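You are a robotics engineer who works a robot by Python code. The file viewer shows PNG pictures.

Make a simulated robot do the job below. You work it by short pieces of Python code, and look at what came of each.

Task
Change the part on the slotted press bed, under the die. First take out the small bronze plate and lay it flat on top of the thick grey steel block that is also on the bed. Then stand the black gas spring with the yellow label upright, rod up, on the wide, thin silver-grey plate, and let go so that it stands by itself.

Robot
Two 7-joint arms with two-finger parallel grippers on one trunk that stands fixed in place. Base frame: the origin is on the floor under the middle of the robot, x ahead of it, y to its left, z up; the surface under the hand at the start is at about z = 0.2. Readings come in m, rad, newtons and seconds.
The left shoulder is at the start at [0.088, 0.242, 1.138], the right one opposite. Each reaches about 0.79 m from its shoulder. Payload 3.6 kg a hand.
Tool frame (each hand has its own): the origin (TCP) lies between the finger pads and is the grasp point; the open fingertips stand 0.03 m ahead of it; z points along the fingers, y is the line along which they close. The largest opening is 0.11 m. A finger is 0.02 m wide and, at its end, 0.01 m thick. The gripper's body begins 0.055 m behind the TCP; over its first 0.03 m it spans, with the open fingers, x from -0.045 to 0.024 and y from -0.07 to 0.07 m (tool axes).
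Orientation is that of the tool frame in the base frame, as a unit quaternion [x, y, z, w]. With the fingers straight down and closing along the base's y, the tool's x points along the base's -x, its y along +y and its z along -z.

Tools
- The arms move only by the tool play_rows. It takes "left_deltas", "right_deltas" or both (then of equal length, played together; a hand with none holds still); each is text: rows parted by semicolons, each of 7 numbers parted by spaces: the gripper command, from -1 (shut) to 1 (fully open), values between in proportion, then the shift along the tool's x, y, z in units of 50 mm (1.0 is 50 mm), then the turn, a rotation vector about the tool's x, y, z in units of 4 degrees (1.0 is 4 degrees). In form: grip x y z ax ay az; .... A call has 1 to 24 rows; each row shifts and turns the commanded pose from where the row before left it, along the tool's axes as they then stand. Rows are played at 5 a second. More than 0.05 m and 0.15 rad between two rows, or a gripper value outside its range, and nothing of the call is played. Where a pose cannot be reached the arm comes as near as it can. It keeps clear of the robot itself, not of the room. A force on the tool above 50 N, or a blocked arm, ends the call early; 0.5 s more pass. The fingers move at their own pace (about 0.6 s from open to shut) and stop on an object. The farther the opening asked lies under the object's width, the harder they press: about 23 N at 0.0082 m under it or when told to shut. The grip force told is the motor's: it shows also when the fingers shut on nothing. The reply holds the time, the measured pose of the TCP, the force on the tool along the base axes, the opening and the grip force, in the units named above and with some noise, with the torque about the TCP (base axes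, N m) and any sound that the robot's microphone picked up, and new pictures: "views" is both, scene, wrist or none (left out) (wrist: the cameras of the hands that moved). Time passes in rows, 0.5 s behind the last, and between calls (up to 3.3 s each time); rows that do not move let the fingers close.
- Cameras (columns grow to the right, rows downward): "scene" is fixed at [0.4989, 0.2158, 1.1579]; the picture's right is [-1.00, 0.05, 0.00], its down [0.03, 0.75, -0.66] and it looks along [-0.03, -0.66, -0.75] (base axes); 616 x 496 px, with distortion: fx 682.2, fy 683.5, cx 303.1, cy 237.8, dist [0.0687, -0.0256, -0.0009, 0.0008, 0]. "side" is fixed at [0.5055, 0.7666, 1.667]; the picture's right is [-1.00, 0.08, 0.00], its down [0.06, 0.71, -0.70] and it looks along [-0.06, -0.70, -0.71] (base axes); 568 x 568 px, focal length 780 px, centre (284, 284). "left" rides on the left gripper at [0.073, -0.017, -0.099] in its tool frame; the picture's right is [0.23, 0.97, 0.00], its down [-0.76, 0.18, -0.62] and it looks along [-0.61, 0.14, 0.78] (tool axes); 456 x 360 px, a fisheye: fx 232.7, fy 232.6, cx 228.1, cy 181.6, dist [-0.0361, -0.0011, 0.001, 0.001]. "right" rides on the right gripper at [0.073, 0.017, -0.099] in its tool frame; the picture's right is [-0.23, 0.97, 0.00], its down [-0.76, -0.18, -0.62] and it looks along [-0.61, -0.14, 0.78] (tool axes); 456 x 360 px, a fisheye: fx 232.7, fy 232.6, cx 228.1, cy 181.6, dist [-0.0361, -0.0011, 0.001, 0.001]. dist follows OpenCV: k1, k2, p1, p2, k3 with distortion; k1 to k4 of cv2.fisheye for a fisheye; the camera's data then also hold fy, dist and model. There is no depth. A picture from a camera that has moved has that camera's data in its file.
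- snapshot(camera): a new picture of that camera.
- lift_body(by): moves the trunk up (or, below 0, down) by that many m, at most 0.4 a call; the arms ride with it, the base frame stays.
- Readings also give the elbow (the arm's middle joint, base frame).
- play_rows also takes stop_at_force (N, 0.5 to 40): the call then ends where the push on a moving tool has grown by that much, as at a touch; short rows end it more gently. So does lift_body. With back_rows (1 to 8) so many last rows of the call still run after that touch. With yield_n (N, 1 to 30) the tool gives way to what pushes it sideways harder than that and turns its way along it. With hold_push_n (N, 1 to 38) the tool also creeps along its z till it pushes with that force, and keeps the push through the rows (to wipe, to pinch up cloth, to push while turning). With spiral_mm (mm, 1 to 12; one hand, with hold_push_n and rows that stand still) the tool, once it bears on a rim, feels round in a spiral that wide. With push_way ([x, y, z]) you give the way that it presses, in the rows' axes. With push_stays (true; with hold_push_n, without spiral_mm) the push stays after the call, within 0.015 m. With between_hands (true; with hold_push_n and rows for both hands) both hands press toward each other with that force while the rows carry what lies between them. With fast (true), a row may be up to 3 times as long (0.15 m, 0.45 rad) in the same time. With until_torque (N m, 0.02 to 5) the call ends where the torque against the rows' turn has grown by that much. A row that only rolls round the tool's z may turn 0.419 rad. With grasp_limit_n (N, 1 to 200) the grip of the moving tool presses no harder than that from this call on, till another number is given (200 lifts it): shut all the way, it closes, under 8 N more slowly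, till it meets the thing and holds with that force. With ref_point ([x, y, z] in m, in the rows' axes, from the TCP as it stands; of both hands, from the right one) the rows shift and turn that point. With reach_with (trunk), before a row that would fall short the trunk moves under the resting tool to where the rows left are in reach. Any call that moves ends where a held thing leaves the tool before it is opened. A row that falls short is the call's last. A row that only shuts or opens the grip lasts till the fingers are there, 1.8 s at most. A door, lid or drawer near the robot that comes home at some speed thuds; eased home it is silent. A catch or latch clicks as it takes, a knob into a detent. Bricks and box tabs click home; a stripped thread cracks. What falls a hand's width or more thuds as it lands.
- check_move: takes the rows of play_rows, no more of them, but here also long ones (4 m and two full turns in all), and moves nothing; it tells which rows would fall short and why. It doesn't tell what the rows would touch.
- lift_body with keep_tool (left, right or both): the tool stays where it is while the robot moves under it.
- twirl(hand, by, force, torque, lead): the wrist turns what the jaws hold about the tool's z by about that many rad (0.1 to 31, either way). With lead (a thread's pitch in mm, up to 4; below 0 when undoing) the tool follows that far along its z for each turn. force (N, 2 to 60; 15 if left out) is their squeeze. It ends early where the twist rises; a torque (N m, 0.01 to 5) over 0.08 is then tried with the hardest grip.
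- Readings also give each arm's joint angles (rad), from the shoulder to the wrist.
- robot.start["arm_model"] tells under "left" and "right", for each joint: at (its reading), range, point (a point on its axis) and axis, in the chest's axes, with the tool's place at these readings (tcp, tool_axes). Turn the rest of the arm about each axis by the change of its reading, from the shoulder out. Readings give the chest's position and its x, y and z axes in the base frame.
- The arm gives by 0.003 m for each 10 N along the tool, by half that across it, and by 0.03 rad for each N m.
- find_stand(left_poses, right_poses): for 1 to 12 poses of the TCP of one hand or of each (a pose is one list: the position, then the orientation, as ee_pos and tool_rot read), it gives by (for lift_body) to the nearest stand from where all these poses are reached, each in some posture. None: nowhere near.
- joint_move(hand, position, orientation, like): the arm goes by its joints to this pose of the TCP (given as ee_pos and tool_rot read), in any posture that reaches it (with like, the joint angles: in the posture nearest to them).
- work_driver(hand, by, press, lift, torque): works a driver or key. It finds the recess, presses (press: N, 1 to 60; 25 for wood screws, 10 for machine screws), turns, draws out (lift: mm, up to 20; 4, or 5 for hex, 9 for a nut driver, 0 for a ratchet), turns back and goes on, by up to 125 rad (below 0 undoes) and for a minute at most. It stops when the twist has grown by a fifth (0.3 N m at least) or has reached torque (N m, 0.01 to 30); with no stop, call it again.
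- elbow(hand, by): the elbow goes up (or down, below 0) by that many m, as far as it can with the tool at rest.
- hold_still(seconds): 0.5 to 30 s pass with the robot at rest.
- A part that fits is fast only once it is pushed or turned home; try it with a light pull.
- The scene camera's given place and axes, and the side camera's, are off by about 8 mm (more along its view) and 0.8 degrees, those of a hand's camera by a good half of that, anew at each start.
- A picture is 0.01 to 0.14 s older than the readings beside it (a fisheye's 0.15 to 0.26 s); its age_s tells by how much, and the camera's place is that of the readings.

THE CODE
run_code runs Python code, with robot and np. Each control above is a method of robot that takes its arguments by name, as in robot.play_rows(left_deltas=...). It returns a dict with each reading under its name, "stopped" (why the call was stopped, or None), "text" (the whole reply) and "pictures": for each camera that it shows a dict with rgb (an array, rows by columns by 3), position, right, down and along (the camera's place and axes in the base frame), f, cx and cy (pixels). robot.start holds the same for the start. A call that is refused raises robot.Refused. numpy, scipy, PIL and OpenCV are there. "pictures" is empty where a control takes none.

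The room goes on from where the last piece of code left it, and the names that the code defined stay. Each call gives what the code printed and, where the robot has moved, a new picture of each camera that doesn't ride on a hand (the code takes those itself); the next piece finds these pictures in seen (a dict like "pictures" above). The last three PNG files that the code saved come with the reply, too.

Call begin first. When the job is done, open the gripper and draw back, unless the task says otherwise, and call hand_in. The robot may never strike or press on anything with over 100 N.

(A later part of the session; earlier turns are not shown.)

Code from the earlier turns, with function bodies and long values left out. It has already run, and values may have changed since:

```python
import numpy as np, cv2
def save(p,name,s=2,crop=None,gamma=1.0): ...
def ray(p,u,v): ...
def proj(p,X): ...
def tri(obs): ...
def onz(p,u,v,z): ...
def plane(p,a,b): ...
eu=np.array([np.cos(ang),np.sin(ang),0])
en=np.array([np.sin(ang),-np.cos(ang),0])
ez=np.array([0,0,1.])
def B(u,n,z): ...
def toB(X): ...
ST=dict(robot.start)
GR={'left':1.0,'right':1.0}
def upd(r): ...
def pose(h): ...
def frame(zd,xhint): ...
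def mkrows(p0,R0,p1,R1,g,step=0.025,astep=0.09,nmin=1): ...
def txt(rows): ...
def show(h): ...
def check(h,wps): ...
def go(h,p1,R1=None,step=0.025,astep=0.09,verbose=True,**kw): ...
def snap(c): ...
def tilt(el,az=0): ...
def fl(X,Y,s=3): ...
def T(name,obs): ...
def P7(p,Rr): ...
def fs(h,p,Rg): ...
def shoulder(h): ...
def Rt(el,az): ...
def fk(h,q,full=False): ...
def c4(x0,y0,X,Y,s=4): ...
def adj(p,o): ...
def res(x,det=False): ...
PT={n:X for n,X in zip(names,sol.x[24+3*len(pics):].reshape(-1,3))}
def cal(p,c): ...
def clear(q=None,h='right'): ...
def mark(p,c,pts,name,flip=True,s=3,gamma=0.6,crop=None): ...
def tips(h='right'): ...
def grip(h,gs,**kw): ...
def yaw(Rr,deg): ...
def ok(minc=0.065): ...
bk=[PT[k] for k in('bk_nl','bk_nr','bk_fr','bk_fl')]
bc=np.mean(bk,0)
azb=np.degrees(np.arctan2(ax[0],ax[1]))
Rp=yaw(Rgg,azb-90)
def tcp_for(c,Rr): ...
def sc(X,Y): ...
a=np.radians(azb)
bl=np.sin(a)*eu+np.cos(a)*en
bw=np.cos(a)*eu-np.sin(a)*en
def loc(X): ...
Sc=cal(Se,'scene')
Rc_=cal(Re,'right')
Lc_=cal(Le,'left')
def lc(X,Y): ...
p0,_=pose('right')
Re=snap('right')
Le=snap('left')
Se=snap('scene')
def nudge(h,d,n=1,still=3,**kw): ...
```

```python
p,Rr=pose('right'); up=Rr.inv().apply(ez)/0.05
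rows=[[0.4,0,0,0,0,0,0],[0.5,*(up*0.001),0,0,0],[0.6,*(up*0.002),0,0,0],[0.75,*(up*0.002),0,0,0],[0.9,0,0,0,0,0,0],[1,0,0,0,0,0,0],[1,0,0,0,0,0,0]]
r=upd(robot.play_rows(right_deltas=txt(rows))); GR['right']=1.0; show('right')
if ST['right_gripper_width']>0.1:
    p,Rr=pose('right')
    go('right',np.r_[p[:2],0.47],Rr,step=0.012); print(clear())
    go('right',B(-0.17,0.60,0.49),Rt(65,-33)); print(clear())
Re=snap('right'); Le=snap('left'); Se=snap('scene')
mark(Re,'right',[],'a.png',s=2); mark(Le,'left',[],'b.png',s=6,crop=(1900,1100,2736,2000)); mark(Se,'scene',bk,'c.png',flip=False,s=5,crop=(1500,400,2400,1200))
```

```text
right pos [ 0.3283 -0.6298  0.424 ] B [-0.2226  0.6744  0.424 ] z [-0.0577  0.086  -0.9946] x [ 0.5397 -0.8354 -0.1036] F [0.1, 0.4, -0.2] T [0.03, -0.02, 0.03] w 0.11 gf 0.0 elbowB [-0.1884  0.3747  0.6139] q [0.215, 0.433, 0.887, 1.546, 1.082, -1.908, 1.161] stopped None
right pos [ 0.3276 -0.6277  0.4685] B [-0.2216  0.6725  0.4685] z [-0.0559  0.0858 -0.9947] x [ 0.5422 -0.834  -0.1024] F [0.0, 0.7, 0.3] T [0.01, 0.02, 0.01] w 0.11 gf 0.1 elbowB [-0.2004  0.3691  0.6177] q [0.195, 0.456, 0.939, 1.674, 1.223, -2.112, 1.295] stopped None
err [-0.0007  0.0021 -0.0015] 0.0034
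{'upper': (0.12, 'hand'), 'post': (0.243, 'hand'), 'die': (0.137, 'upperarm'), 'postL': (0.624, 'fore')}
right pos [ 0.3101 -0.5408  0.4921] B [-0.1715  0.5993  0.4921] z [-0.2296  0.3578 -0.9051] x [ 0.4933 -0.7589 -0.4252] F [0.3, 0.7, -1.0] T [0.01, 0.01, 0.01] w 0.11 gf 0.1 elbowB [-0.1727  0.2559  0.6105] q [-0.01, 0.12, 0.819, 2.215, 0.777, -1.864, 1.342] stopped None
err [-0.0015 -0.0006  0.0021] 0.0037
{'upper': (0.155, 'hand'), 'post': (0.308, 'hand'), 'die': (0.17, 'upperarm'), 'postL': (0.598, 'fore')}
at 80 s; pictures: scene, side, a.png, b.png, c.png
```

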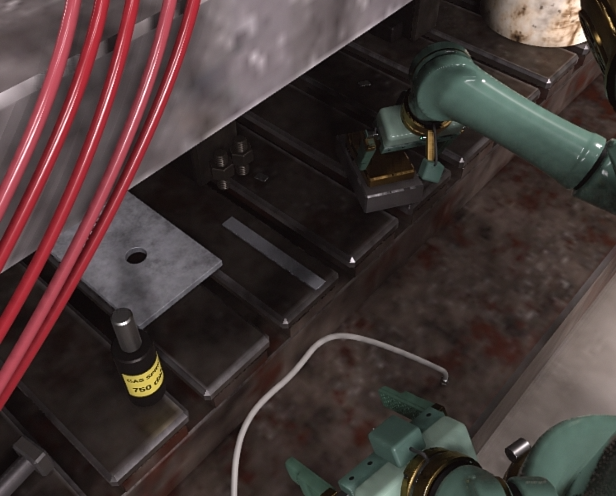

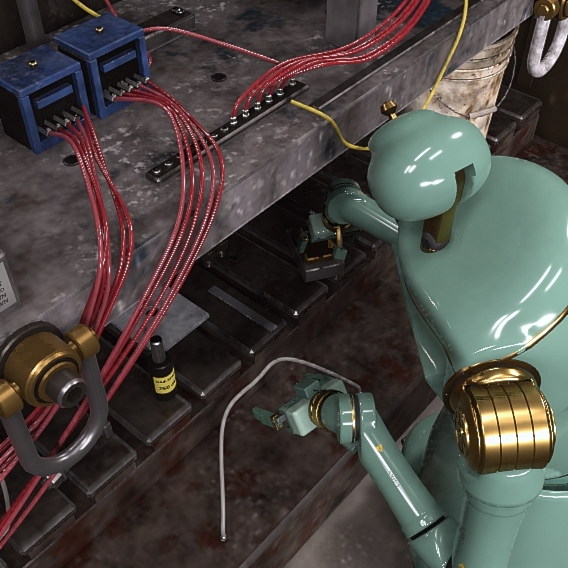

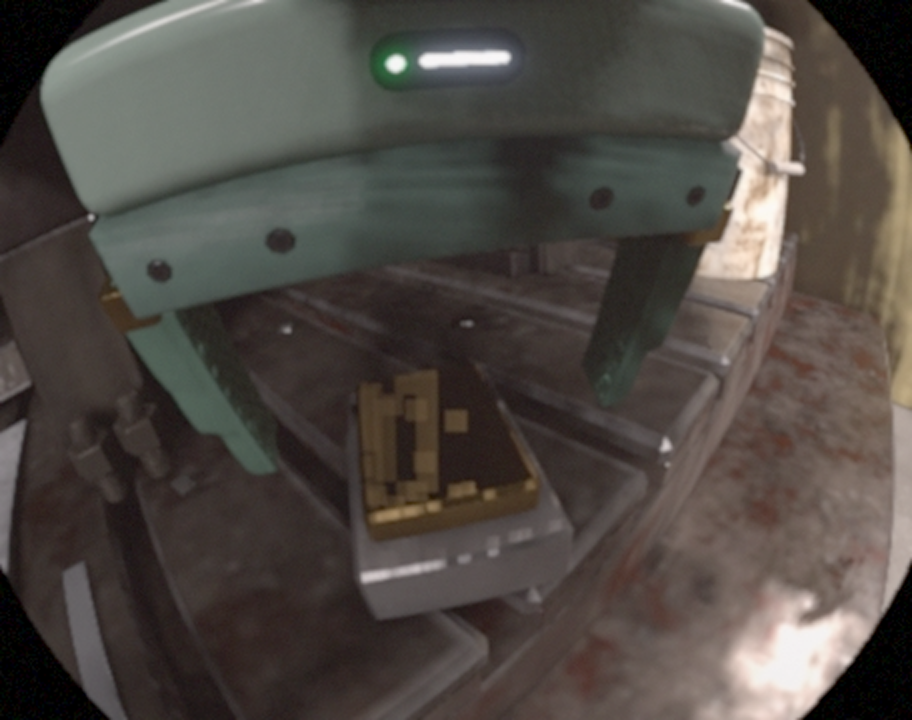

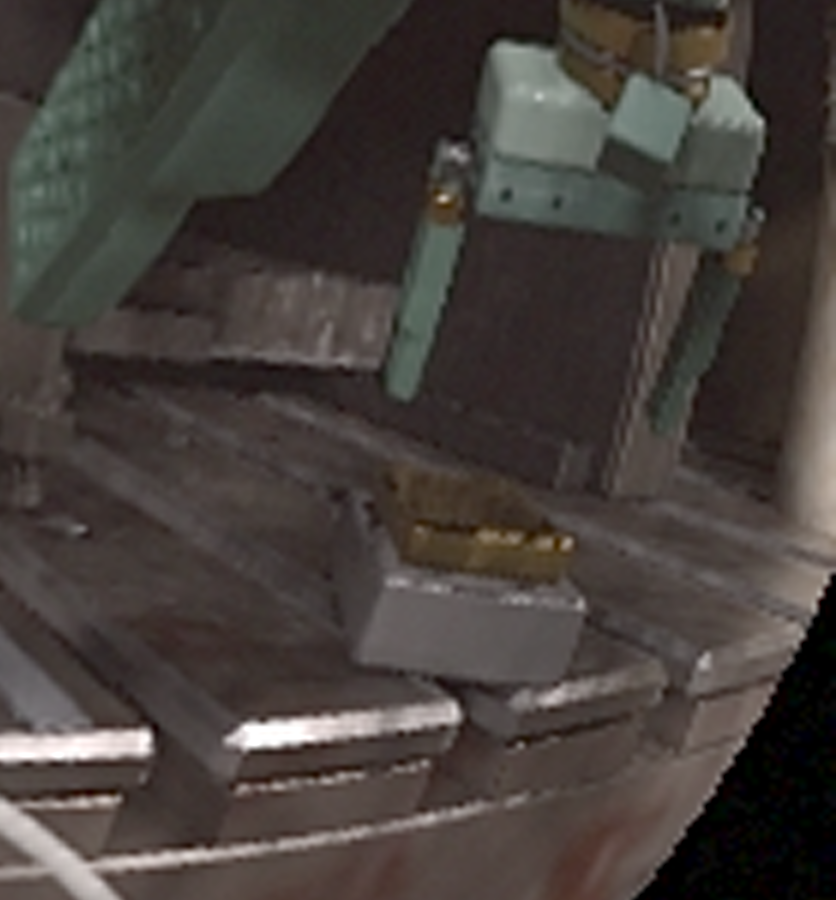

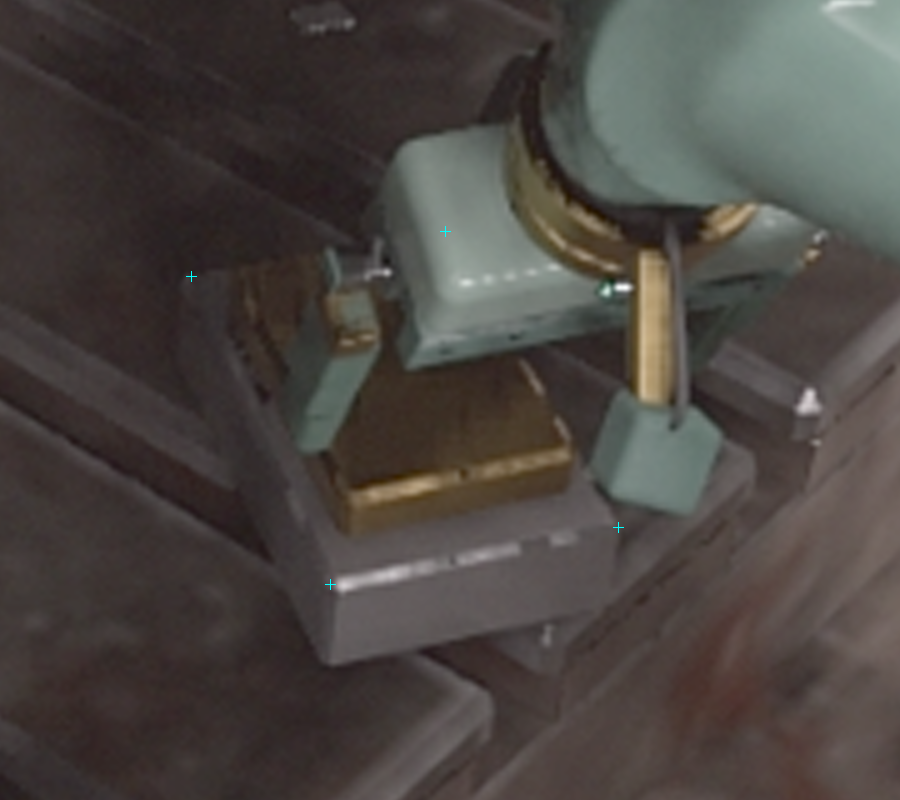

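```python
r=check('left',[(B(0.36,0.34,0.53),Rt(35,-20))])
if 'every row' in r['text']: go('left',B(0.36,0.34,0.53),Rt(35,-20))
wps=[(B(-0.03,0.58,0.50),Rt(55,5)),(B(0.16,0.56,0.50),Rt(40,35))]
r=check('right',wps)
if 'every row' in r['text']:
    for wp,Rw in wps:
        go('right',wp,Rw); print(clear())
Rf=snap('right'); Lf=snap('left'); Sf=snap('scene')
sp=[PT['rod'],np.r_[PT['rod'][:2],0.352],np.r_[PT['rod'][:2],0.462]]
mark(Rf,'right',sp,'a.png'); mark(Lf,'left',sp,'b.png'); mark(Sf,'scene',sp,'c.png',flip=False,s=4,crop=(160,800,1400,1800))
print('hole',toB(onz(cal(Sf,'scene'),136,255.5,0.3618)))
```

```text
every row is in reach
left pos [0.4954 0.0212 0.5294] B [0.3606 0.3404 0.5294] z [-0.2756  0.769  -0.5768] x [ 0.1921 -0.5438 -0.8169] F [-0.1, 0.5, 0.2] T [0.01, 0.02, -0.03] w 0.1101 gf 0.2 elbowB [ 0.4806 -0.0864  0.6209] q [0.742, 0.625, -0.927, 2.143, 0.841, -0.892, 0.152] stopped None
err [ 0.0007  0.0001 -0.0006] 0.0079
every row is in reach
right pos [ 0.3962 -0.4252  0.4995] B [-0.0286  0.5805  0.4995] z [ 0.0469  0.5695 -0.8206] x [-0.0661 -0.818  -0.5715] F [0.5, 0.0, -0.1] T [0.01, 0.01, 0.0] w 0.11 gf 0.0 elbowB [-0.195   0.2325  0.621 ] q [-0.14, 0.15, 0.407, 2.396, 0.494, -1.485, 0.977] stopped None
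err [ 0.0013  0.0007 -0.0005] 0.0067
{'upper': (0.178, 'hand'), 'post': (0.335, 'hand'), 'die': (0.172, 'upperarm'), 'postL': (0.51, 'hand')}
right pos [ 0.5153 -0.2739  0.4994] B [0.1629 0.5604 0.4994] z [ 0.4387  0.6275 -0.6433] x [-0.3723 -0.5246 -0.7656] F [-0.5, -1.0, 0.3] T [0.03, 0.03, 0.01] w 0.11 gf 0.1 elbowB [-0.1591  0.273   0.5912] q [0.065, 0.204, -0.082, 2.272, 0.115, -1.124, 0.735] stopped None
err [ 0.0023  0.0018 -0.0006] 0.0042
{'upper': (0.242, 'hand'), 'post': (0.382, 'hand'), 'die': (0.16, 'upperarm'), 'postL': (0.403, 'hand')}
hole [0.1656 0.84   0.3618]
at 86 s; pictures: scene, side, a.png, b.png, c.png
```

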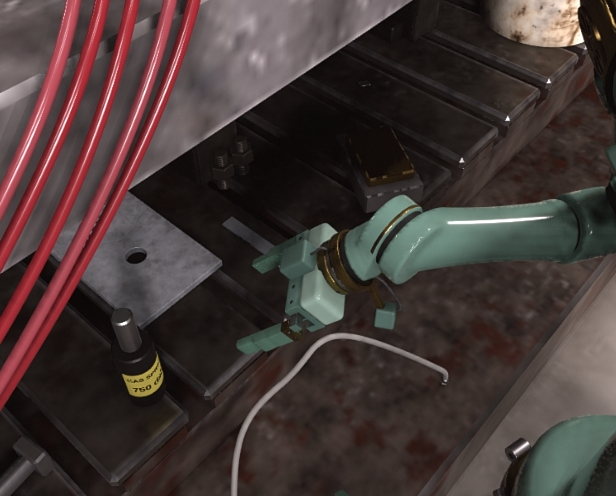

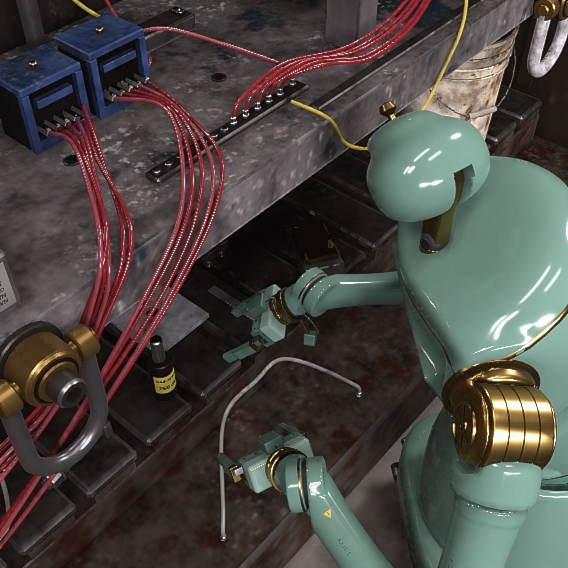

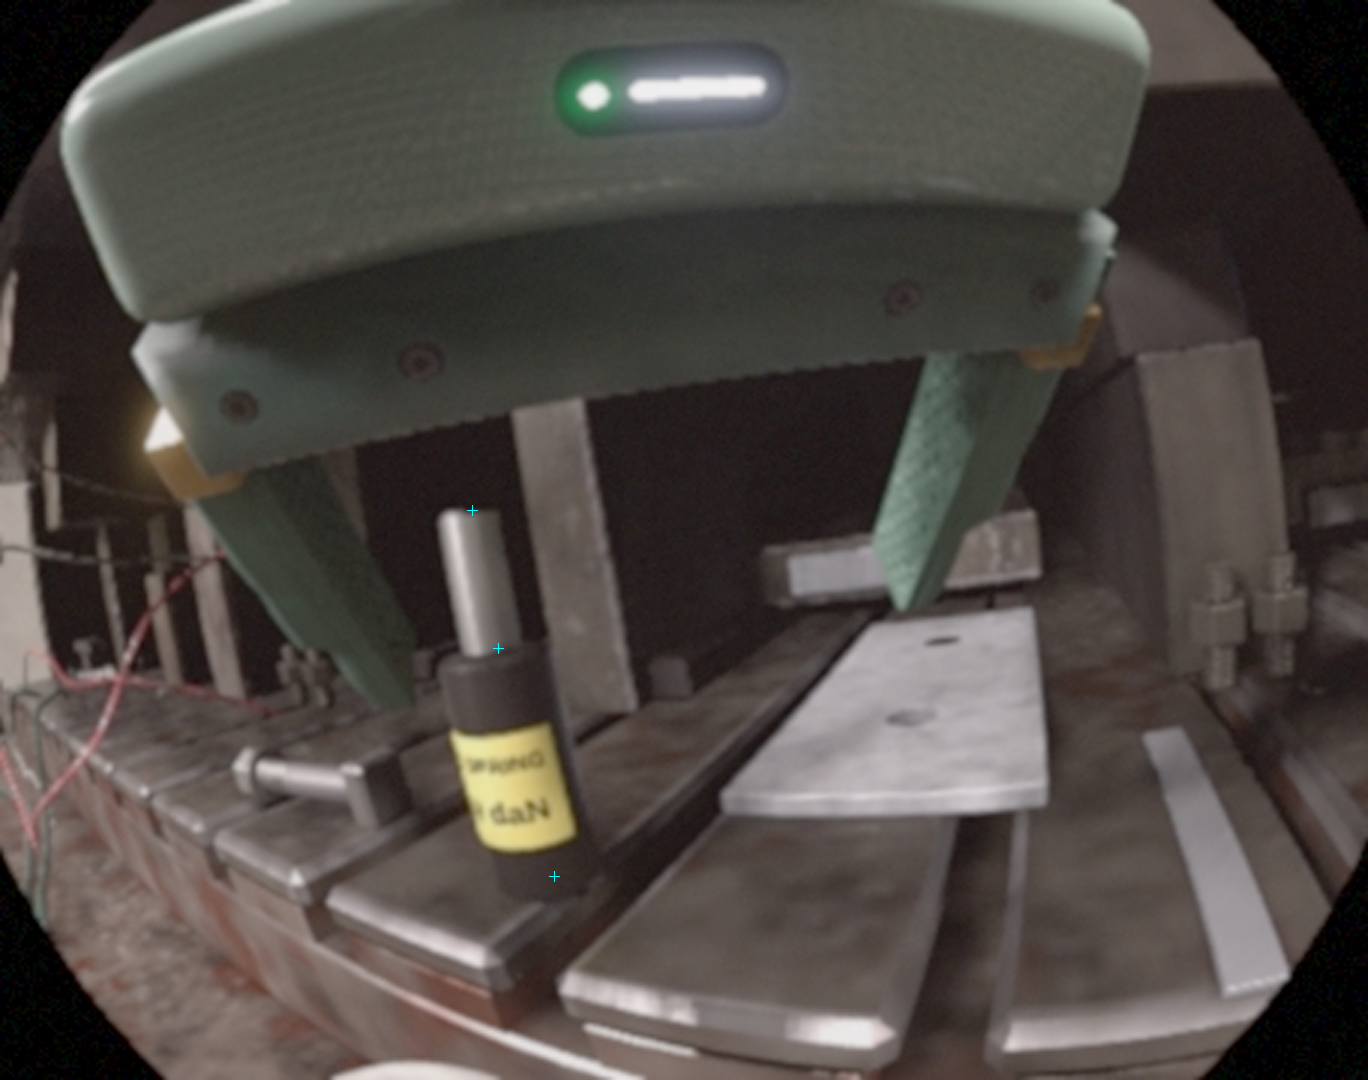

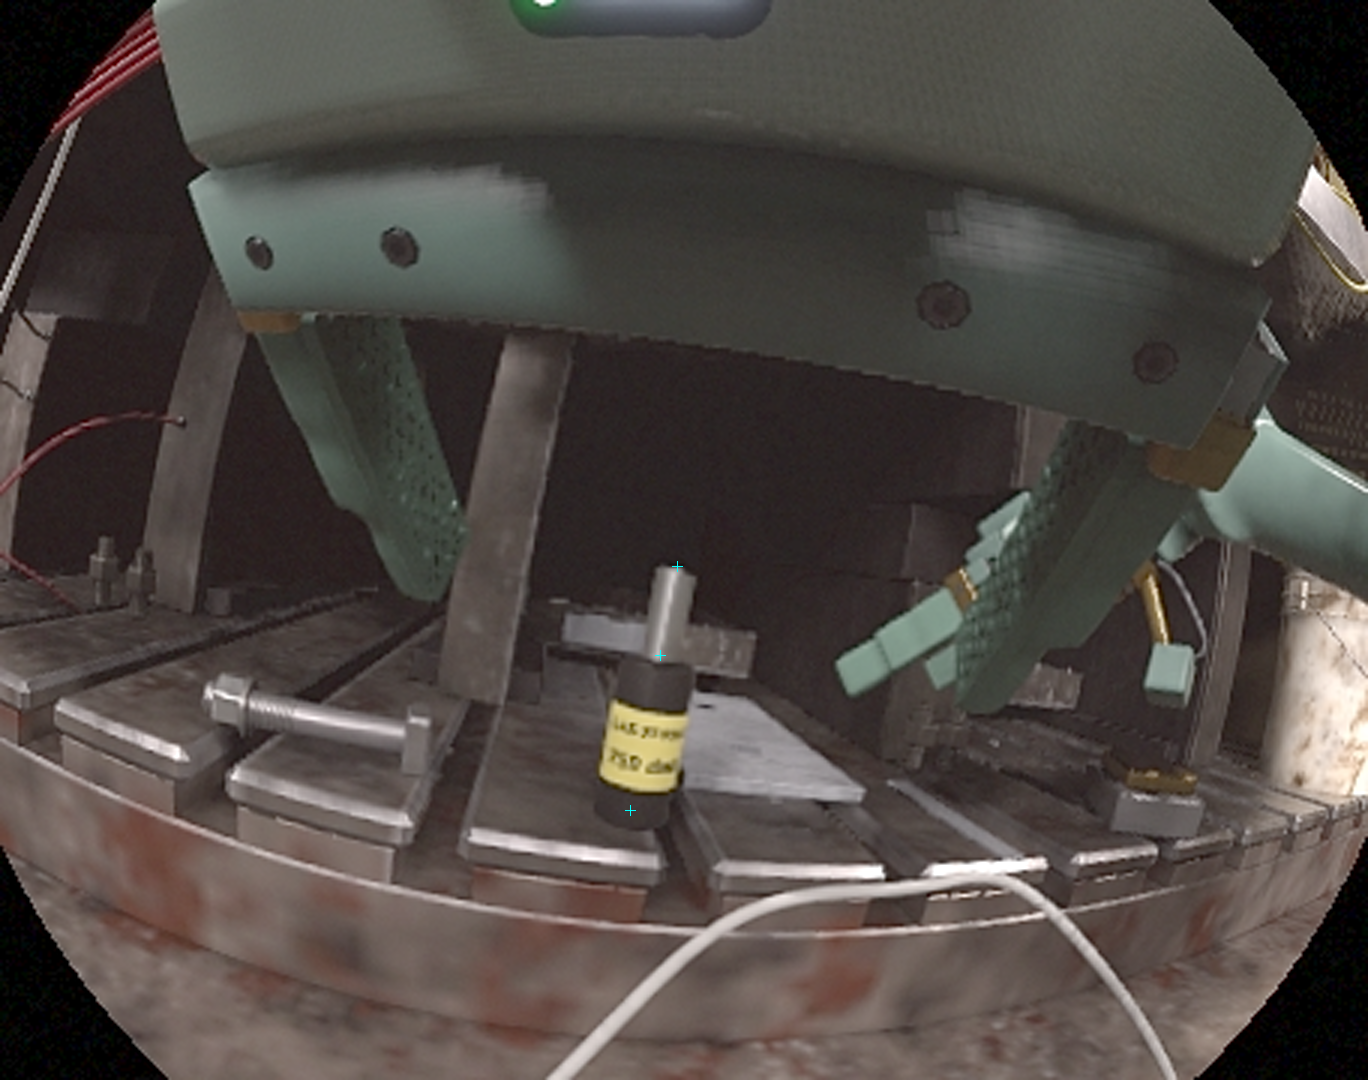

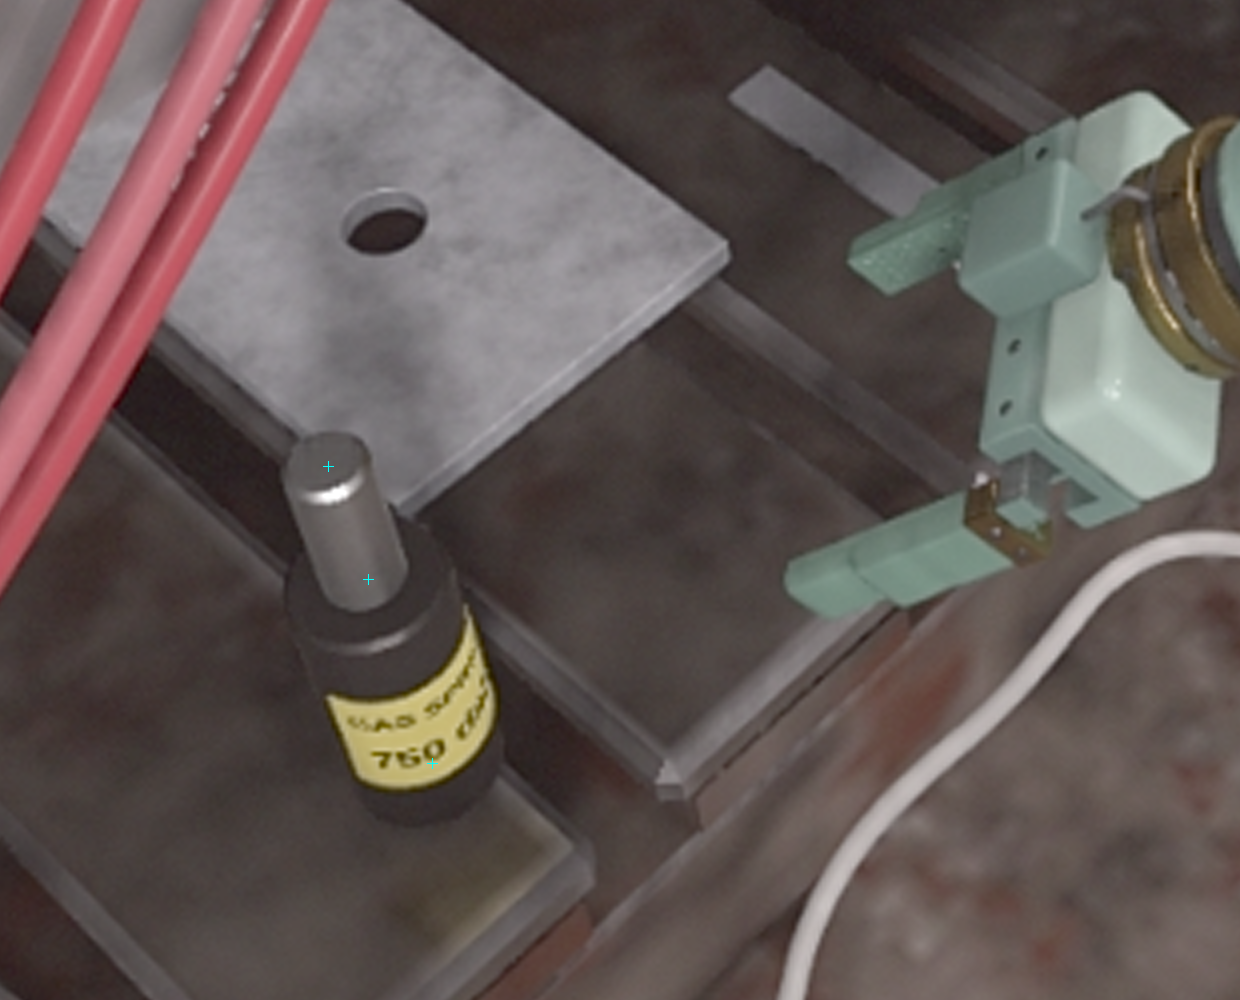

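```python
Sc=cal(Sf,'scene'); Lq=cal(Lf,'left')
curveS=np.array([(795,990),(810,920),(850,850),(900,795),(960,745),(1020,685),(1080,615),(1130,570),(1180,545),(1235,545)],float)
curveS=np.array([c4(40,200,*c) for c in curveS])
tt=np.linspace(0,len(curveS)-1,200); cs=np.column_stack([np.interp(tt,np.arange(len(curveS)),curveS[:,i]) for i in(0,1)])
for uv in [(700,945),(750,912),(800,896),(870,890),(940,883),(990,880)]:
    best=min((tri([(Sc,*c),(Lq,*fl(*uv))]) for c in cs),key=lambda t:t[1][0]); print(toB(best[0]),best[1])
Rs=Rt(38,35); zs=Rs.apply([0,0,1])
cs_=np.r_[PT['rod'][:2],0.437]; gp=cs_-0.008*zs
Rpl=yaw(Rs,-22); pl=B(0.164,0.925,0.437+0.010)-0.008*Rpl.apply([0,0,1])
pre=gp-0.075*zs
r=check('right',[(pre,Rs),(gp,Rs),(gp+0.03*ez,Rs),(pl+0.015*ez,Rpl),(pl-0.008*ez,Rpl)])
if 'every row' in r['text']:
    go('right',pre,Rs,step=0.015); print(clear())
Rf=snap('right'); Lf=snap('left'); Sf=snap('scene')
mark(Rf,'right',sp+tips(),'a.png'); mark(Sf,'scene',sp+tips(),'c.png',flip=False,s=4,crop=(160,1000,1400,1900))
```

```text
[0.2759 0.5195 0.3308] [0.0027, 0.0027]
[0.2535 0.5264 0.3492] [0.0002, 0.0002]
[0.2269 0.5282 0.359 ] [0.0001, 0.0001]
[0.1875 0.5239 0.3647] [0.0002, 0.0002]
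[0.1401 0.5242 0.3672] [0.0, 0.0]
[0.1019 0.5237 0.367 ] [0.0002, 0.0002]
every row is in reach
right pos [ 0.6141 -0.2343  0.4889] B [0.2602 0.6036 0.4889] z [ 0.4494  0.6475 -0.6155] x [-0.3545 -0.5031 -0.7882] F [0.7, -0.2, 0.0] T [-0.02, -0.04, 0.01] w 0.11 gf 0.0 elbowB [-0.0609  0.3177  0.5693] q [0.393, 0.091, -0.175, 1.97, 0.024, -1.131, 0.738] stopped None
err [-0.002  -0.0028  0.0008] 0.0037
{'upper': (0.276, 'hand'), 'post': (0.393, 'hand'), 'die': (0.153, 'upperarm'), 'postL': (0.314, 'hand')}
at 88 s; pictures: scene, side, a.png, c.png
```

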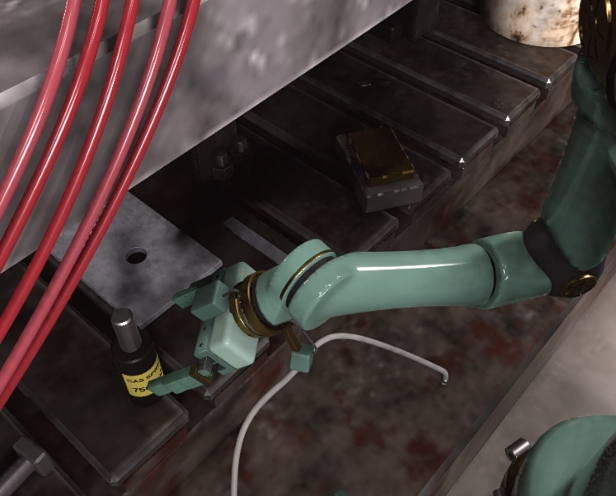

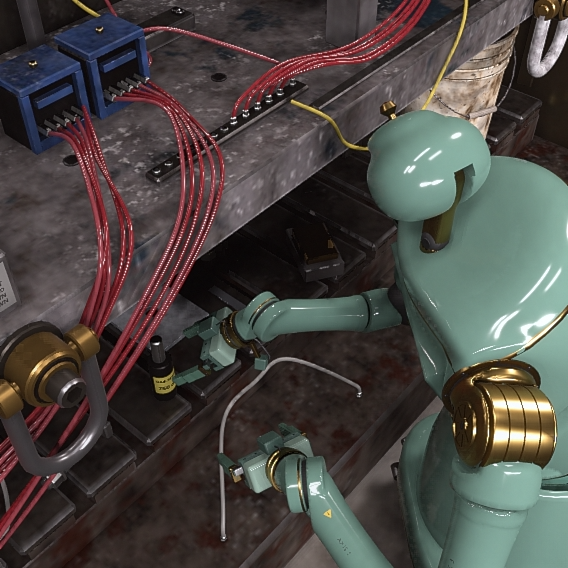

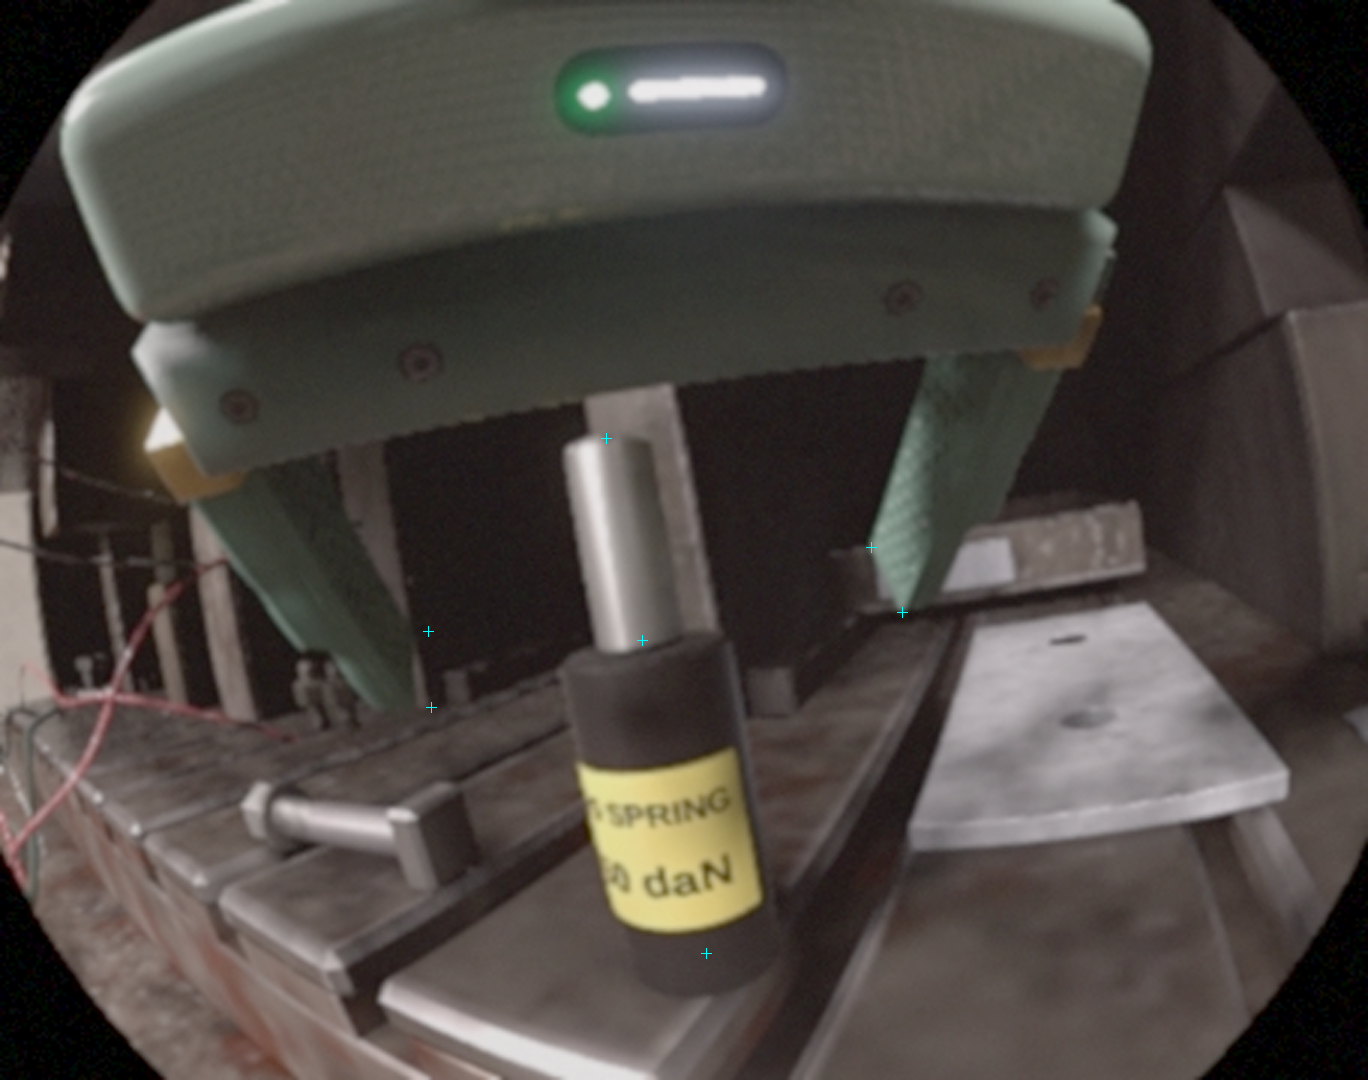

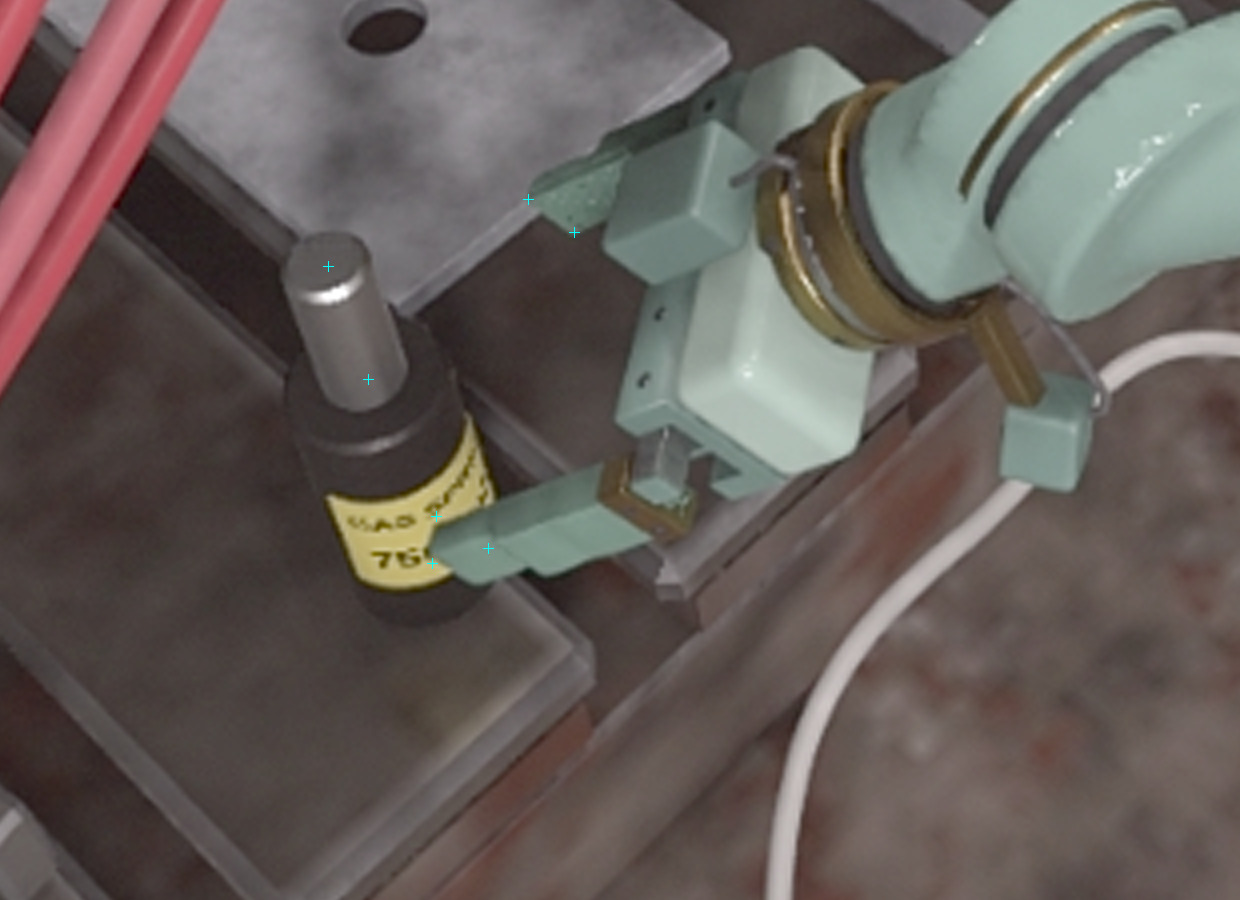

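```python
go('right',gp-0.02*zs,Rs,step=0.006,stop_at_force=3)
if not ST['stopped']: go('right',gp,Rs,step=0.005,stop_at_force=3)
p,Rr=pose('right'); print('axis in tool',Rr.inv().apply(cs_-p))
Rf=snap('right'); Lf=snap('left'); Sf=snap('scene')
mark(Rf,'right',sp+tips(),'a.png'); mark(Lf,'left',sp+tips(),'b.png',s=5,crop=(800,650,1700,1500)); mark(Sf,'scene',sp+tips(),'c.png',flip=False,s=4,crop=(160,1000,1400,1900))
```

```text
right pos [ 0.6602 -0.238   0.4535] B [0.2896 0.6392 0.4535] z [ 0.4583  0.6454 -0.6111] x [-0.3466 -0.5034 -0.7915] F [0.4, -0.1, 1.3] T [0.01, 0.01, 0.03] w 0.11 gf 0.1 elbowB [-0.0342  0.3481  0.5662] q [0.52, 0.098, -0.178, 1.716, -0.019, -0.97, 0.74] stopped None
err [ 0.0013  0.0004 -0.0007] 0.0091
right pos [ 0.6723 -0.2408  0.4412] B [0.2961 0.6499 0.4412] z [ 0.4502  0.647  -0.6154] x [-0.3559 -0.5021 -0.7882] F [-0.7, 0.1, -0.7] T [0.0, -0.01, -0.03] w 0.11 gf 0.1 elbowB [-0.0257  0.3588  0.568 ] q [0.569, 0.098, -0.18, 1.625, -0.035, -0.93, 0.737] stopped None
err [-0.0021  0.0001 -0.0007] 0.0043
axis in tool [-0.00186949  0.00023098  0.00921769]
at 92 s; pictures: scene, side, a.png, b.png, c.png
```

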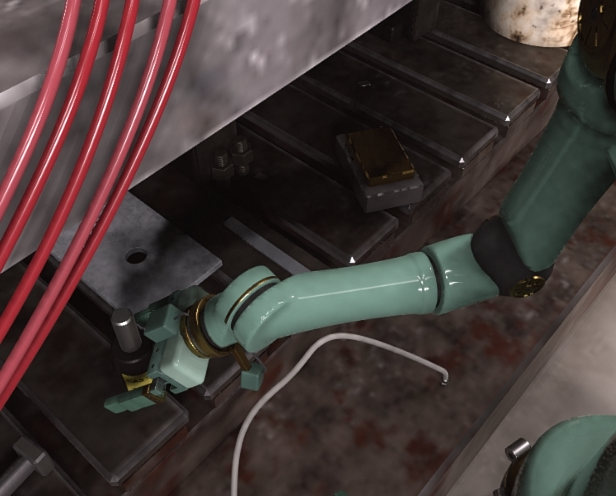

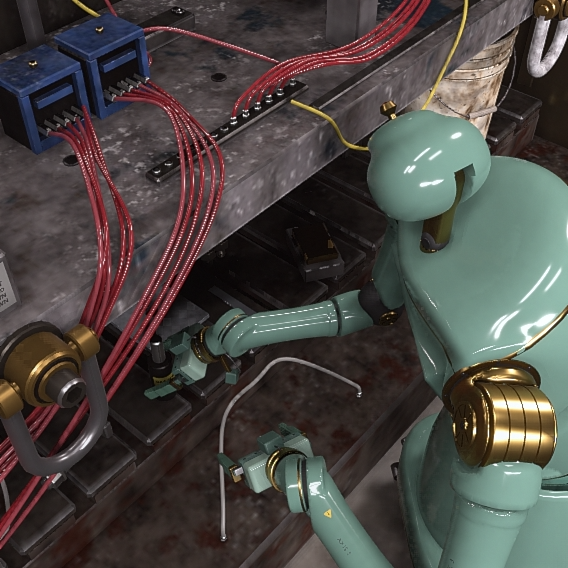

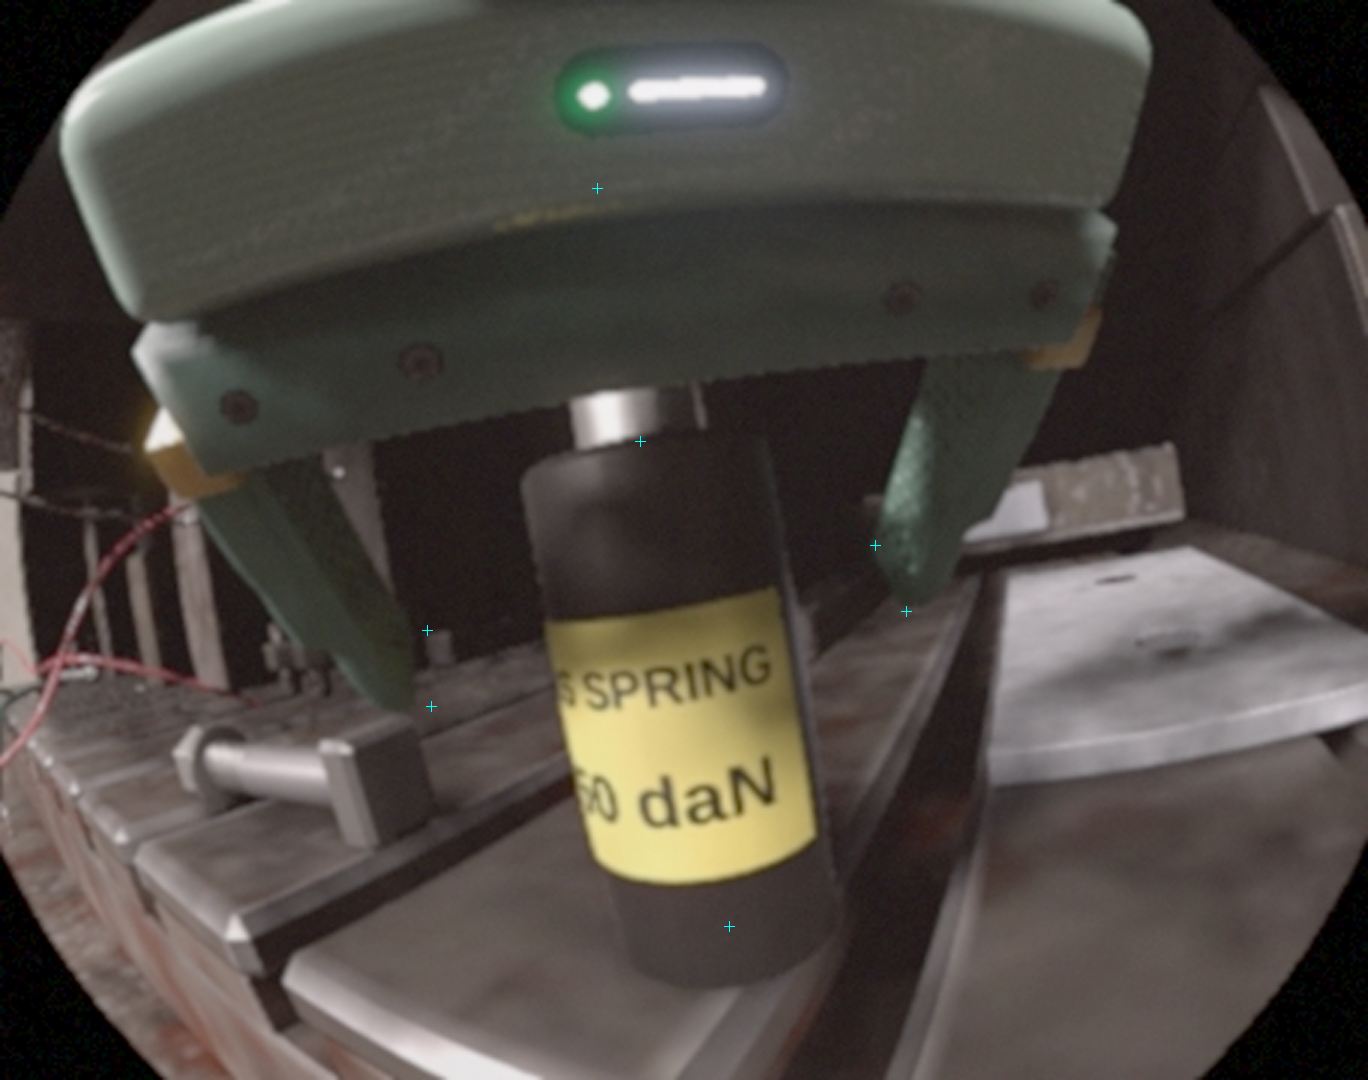

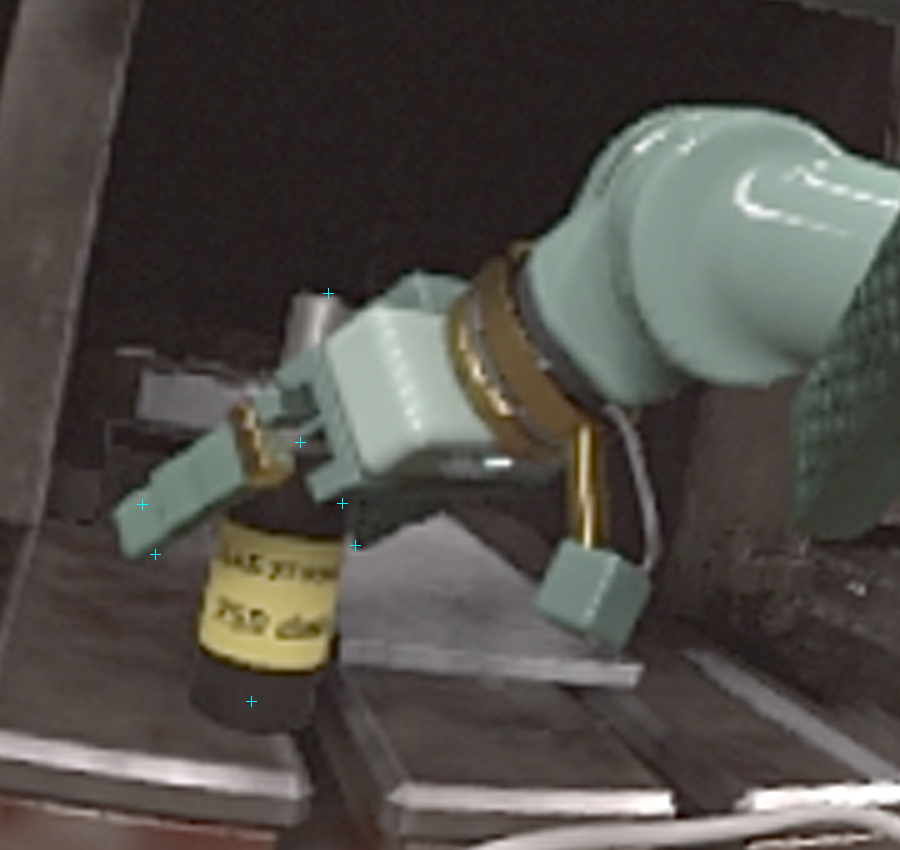

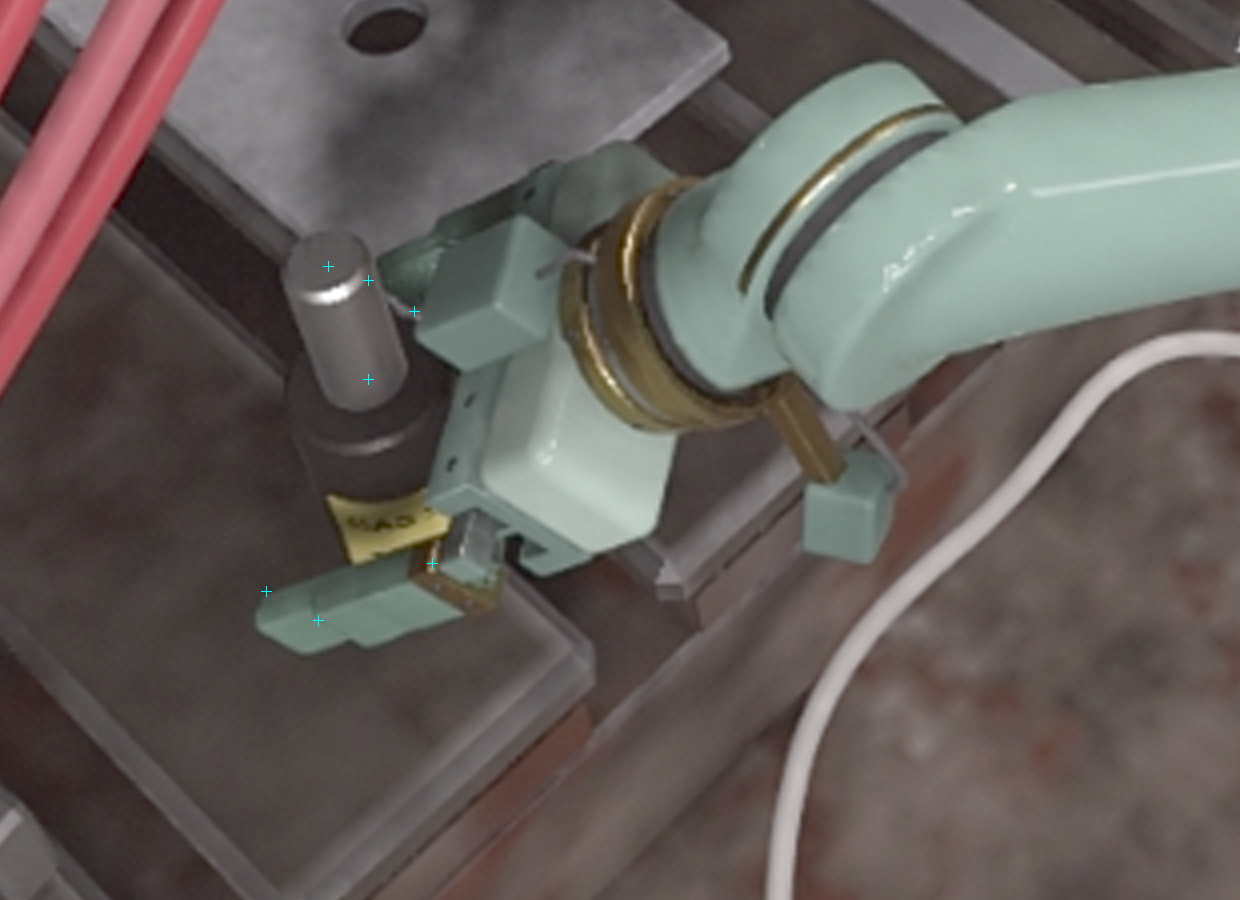

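```python
p,Rr=pose('right')
nudge('right',Rr.apply([0,-0.001,0.002]),still=1)
grip('right',[0.7,0.45,0.25,0.12,0.05,0.0,-0.05,-0.1,-0.16,-0.3,-1,-1,-1])
ps,Rsg=pose('right')
Rf0=snap('right')
if 0.04<ST['right_gripper_width']<0.06:
    go('right',ps+0.008*ez,Rsg,step=0.002)
    r=upd(robot.hold_still(seconds=0.6)); show('right')
Rf=snap('right'); Lf=snap('left'); Sf=snap('scene')
save(np.hstack([Rf0['rgb'][::-1,::-1][100:360,120:340],Rf['rgb'][::-1,::-1][100:360,120:340]]),'a.png',3,gamma=0.6); mark(Lf,'left',sp+tips(),'b.png',s=5,crop=(800,650,1700,1500))
```

```text
[0.2963 0.6513 0.4407] [0.2, 0.3, -0.2] [0.02, 0.01, -0.02] 0.11 None
right pos [ 0.6733 -0.2436  0.4393] B [0.2948 0.6525 0.4393] z [ 0.4431  0.6454 -0.6222] x [-0.3602 -0.5074 -0.7828] F [-0.4, -2.8, -0.4] T [0.02, 0.04, -0.01] w 0.05 gf 22.8 elbowB [-0.025   0.3585  0.5671] q [0.576, 0.098, -0.176, 1.618, -0.03, -0.937, 0.733] stopped None
right pos [ 0.6732 -0.2419  0.4491] B [0.2959 0.6513 0.4491] z [ 0.4459  0.6432 -0.6225] x [-0.3589 -0.5086 -0.7826] F [0.2, -0.2, -10.6] T [0.05, 0.1, 0.03] w 0.05 gf 22.9 elbowB [-0.0238  0.3578  0.57  ] q [0.574, 0.096, -0.173, 1.649, -0.01, -0.969, 0.728] stopped None
err [-0.0001  0.0017  0.0018] 0.004
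right pos [ 0.6747 -0.2421  0.4467] B [0.2968 0.6525 0.4467] z [ 0.4438  0.6448 -0.6224] x [-0.3581 -0.509  -0.7827] F [0.6, 0.7, -10.7] T [0.02, 0.06, 0.02] w 0.05 gf 23.0 elbowB [-0.0224  0.3601  0.5678] q [0.574, 0.096, -0.173, 1.646, -0.012, -0.965, 0.728] stopped None
at 98 s; pictures: scene, side, a.png, b.png
```

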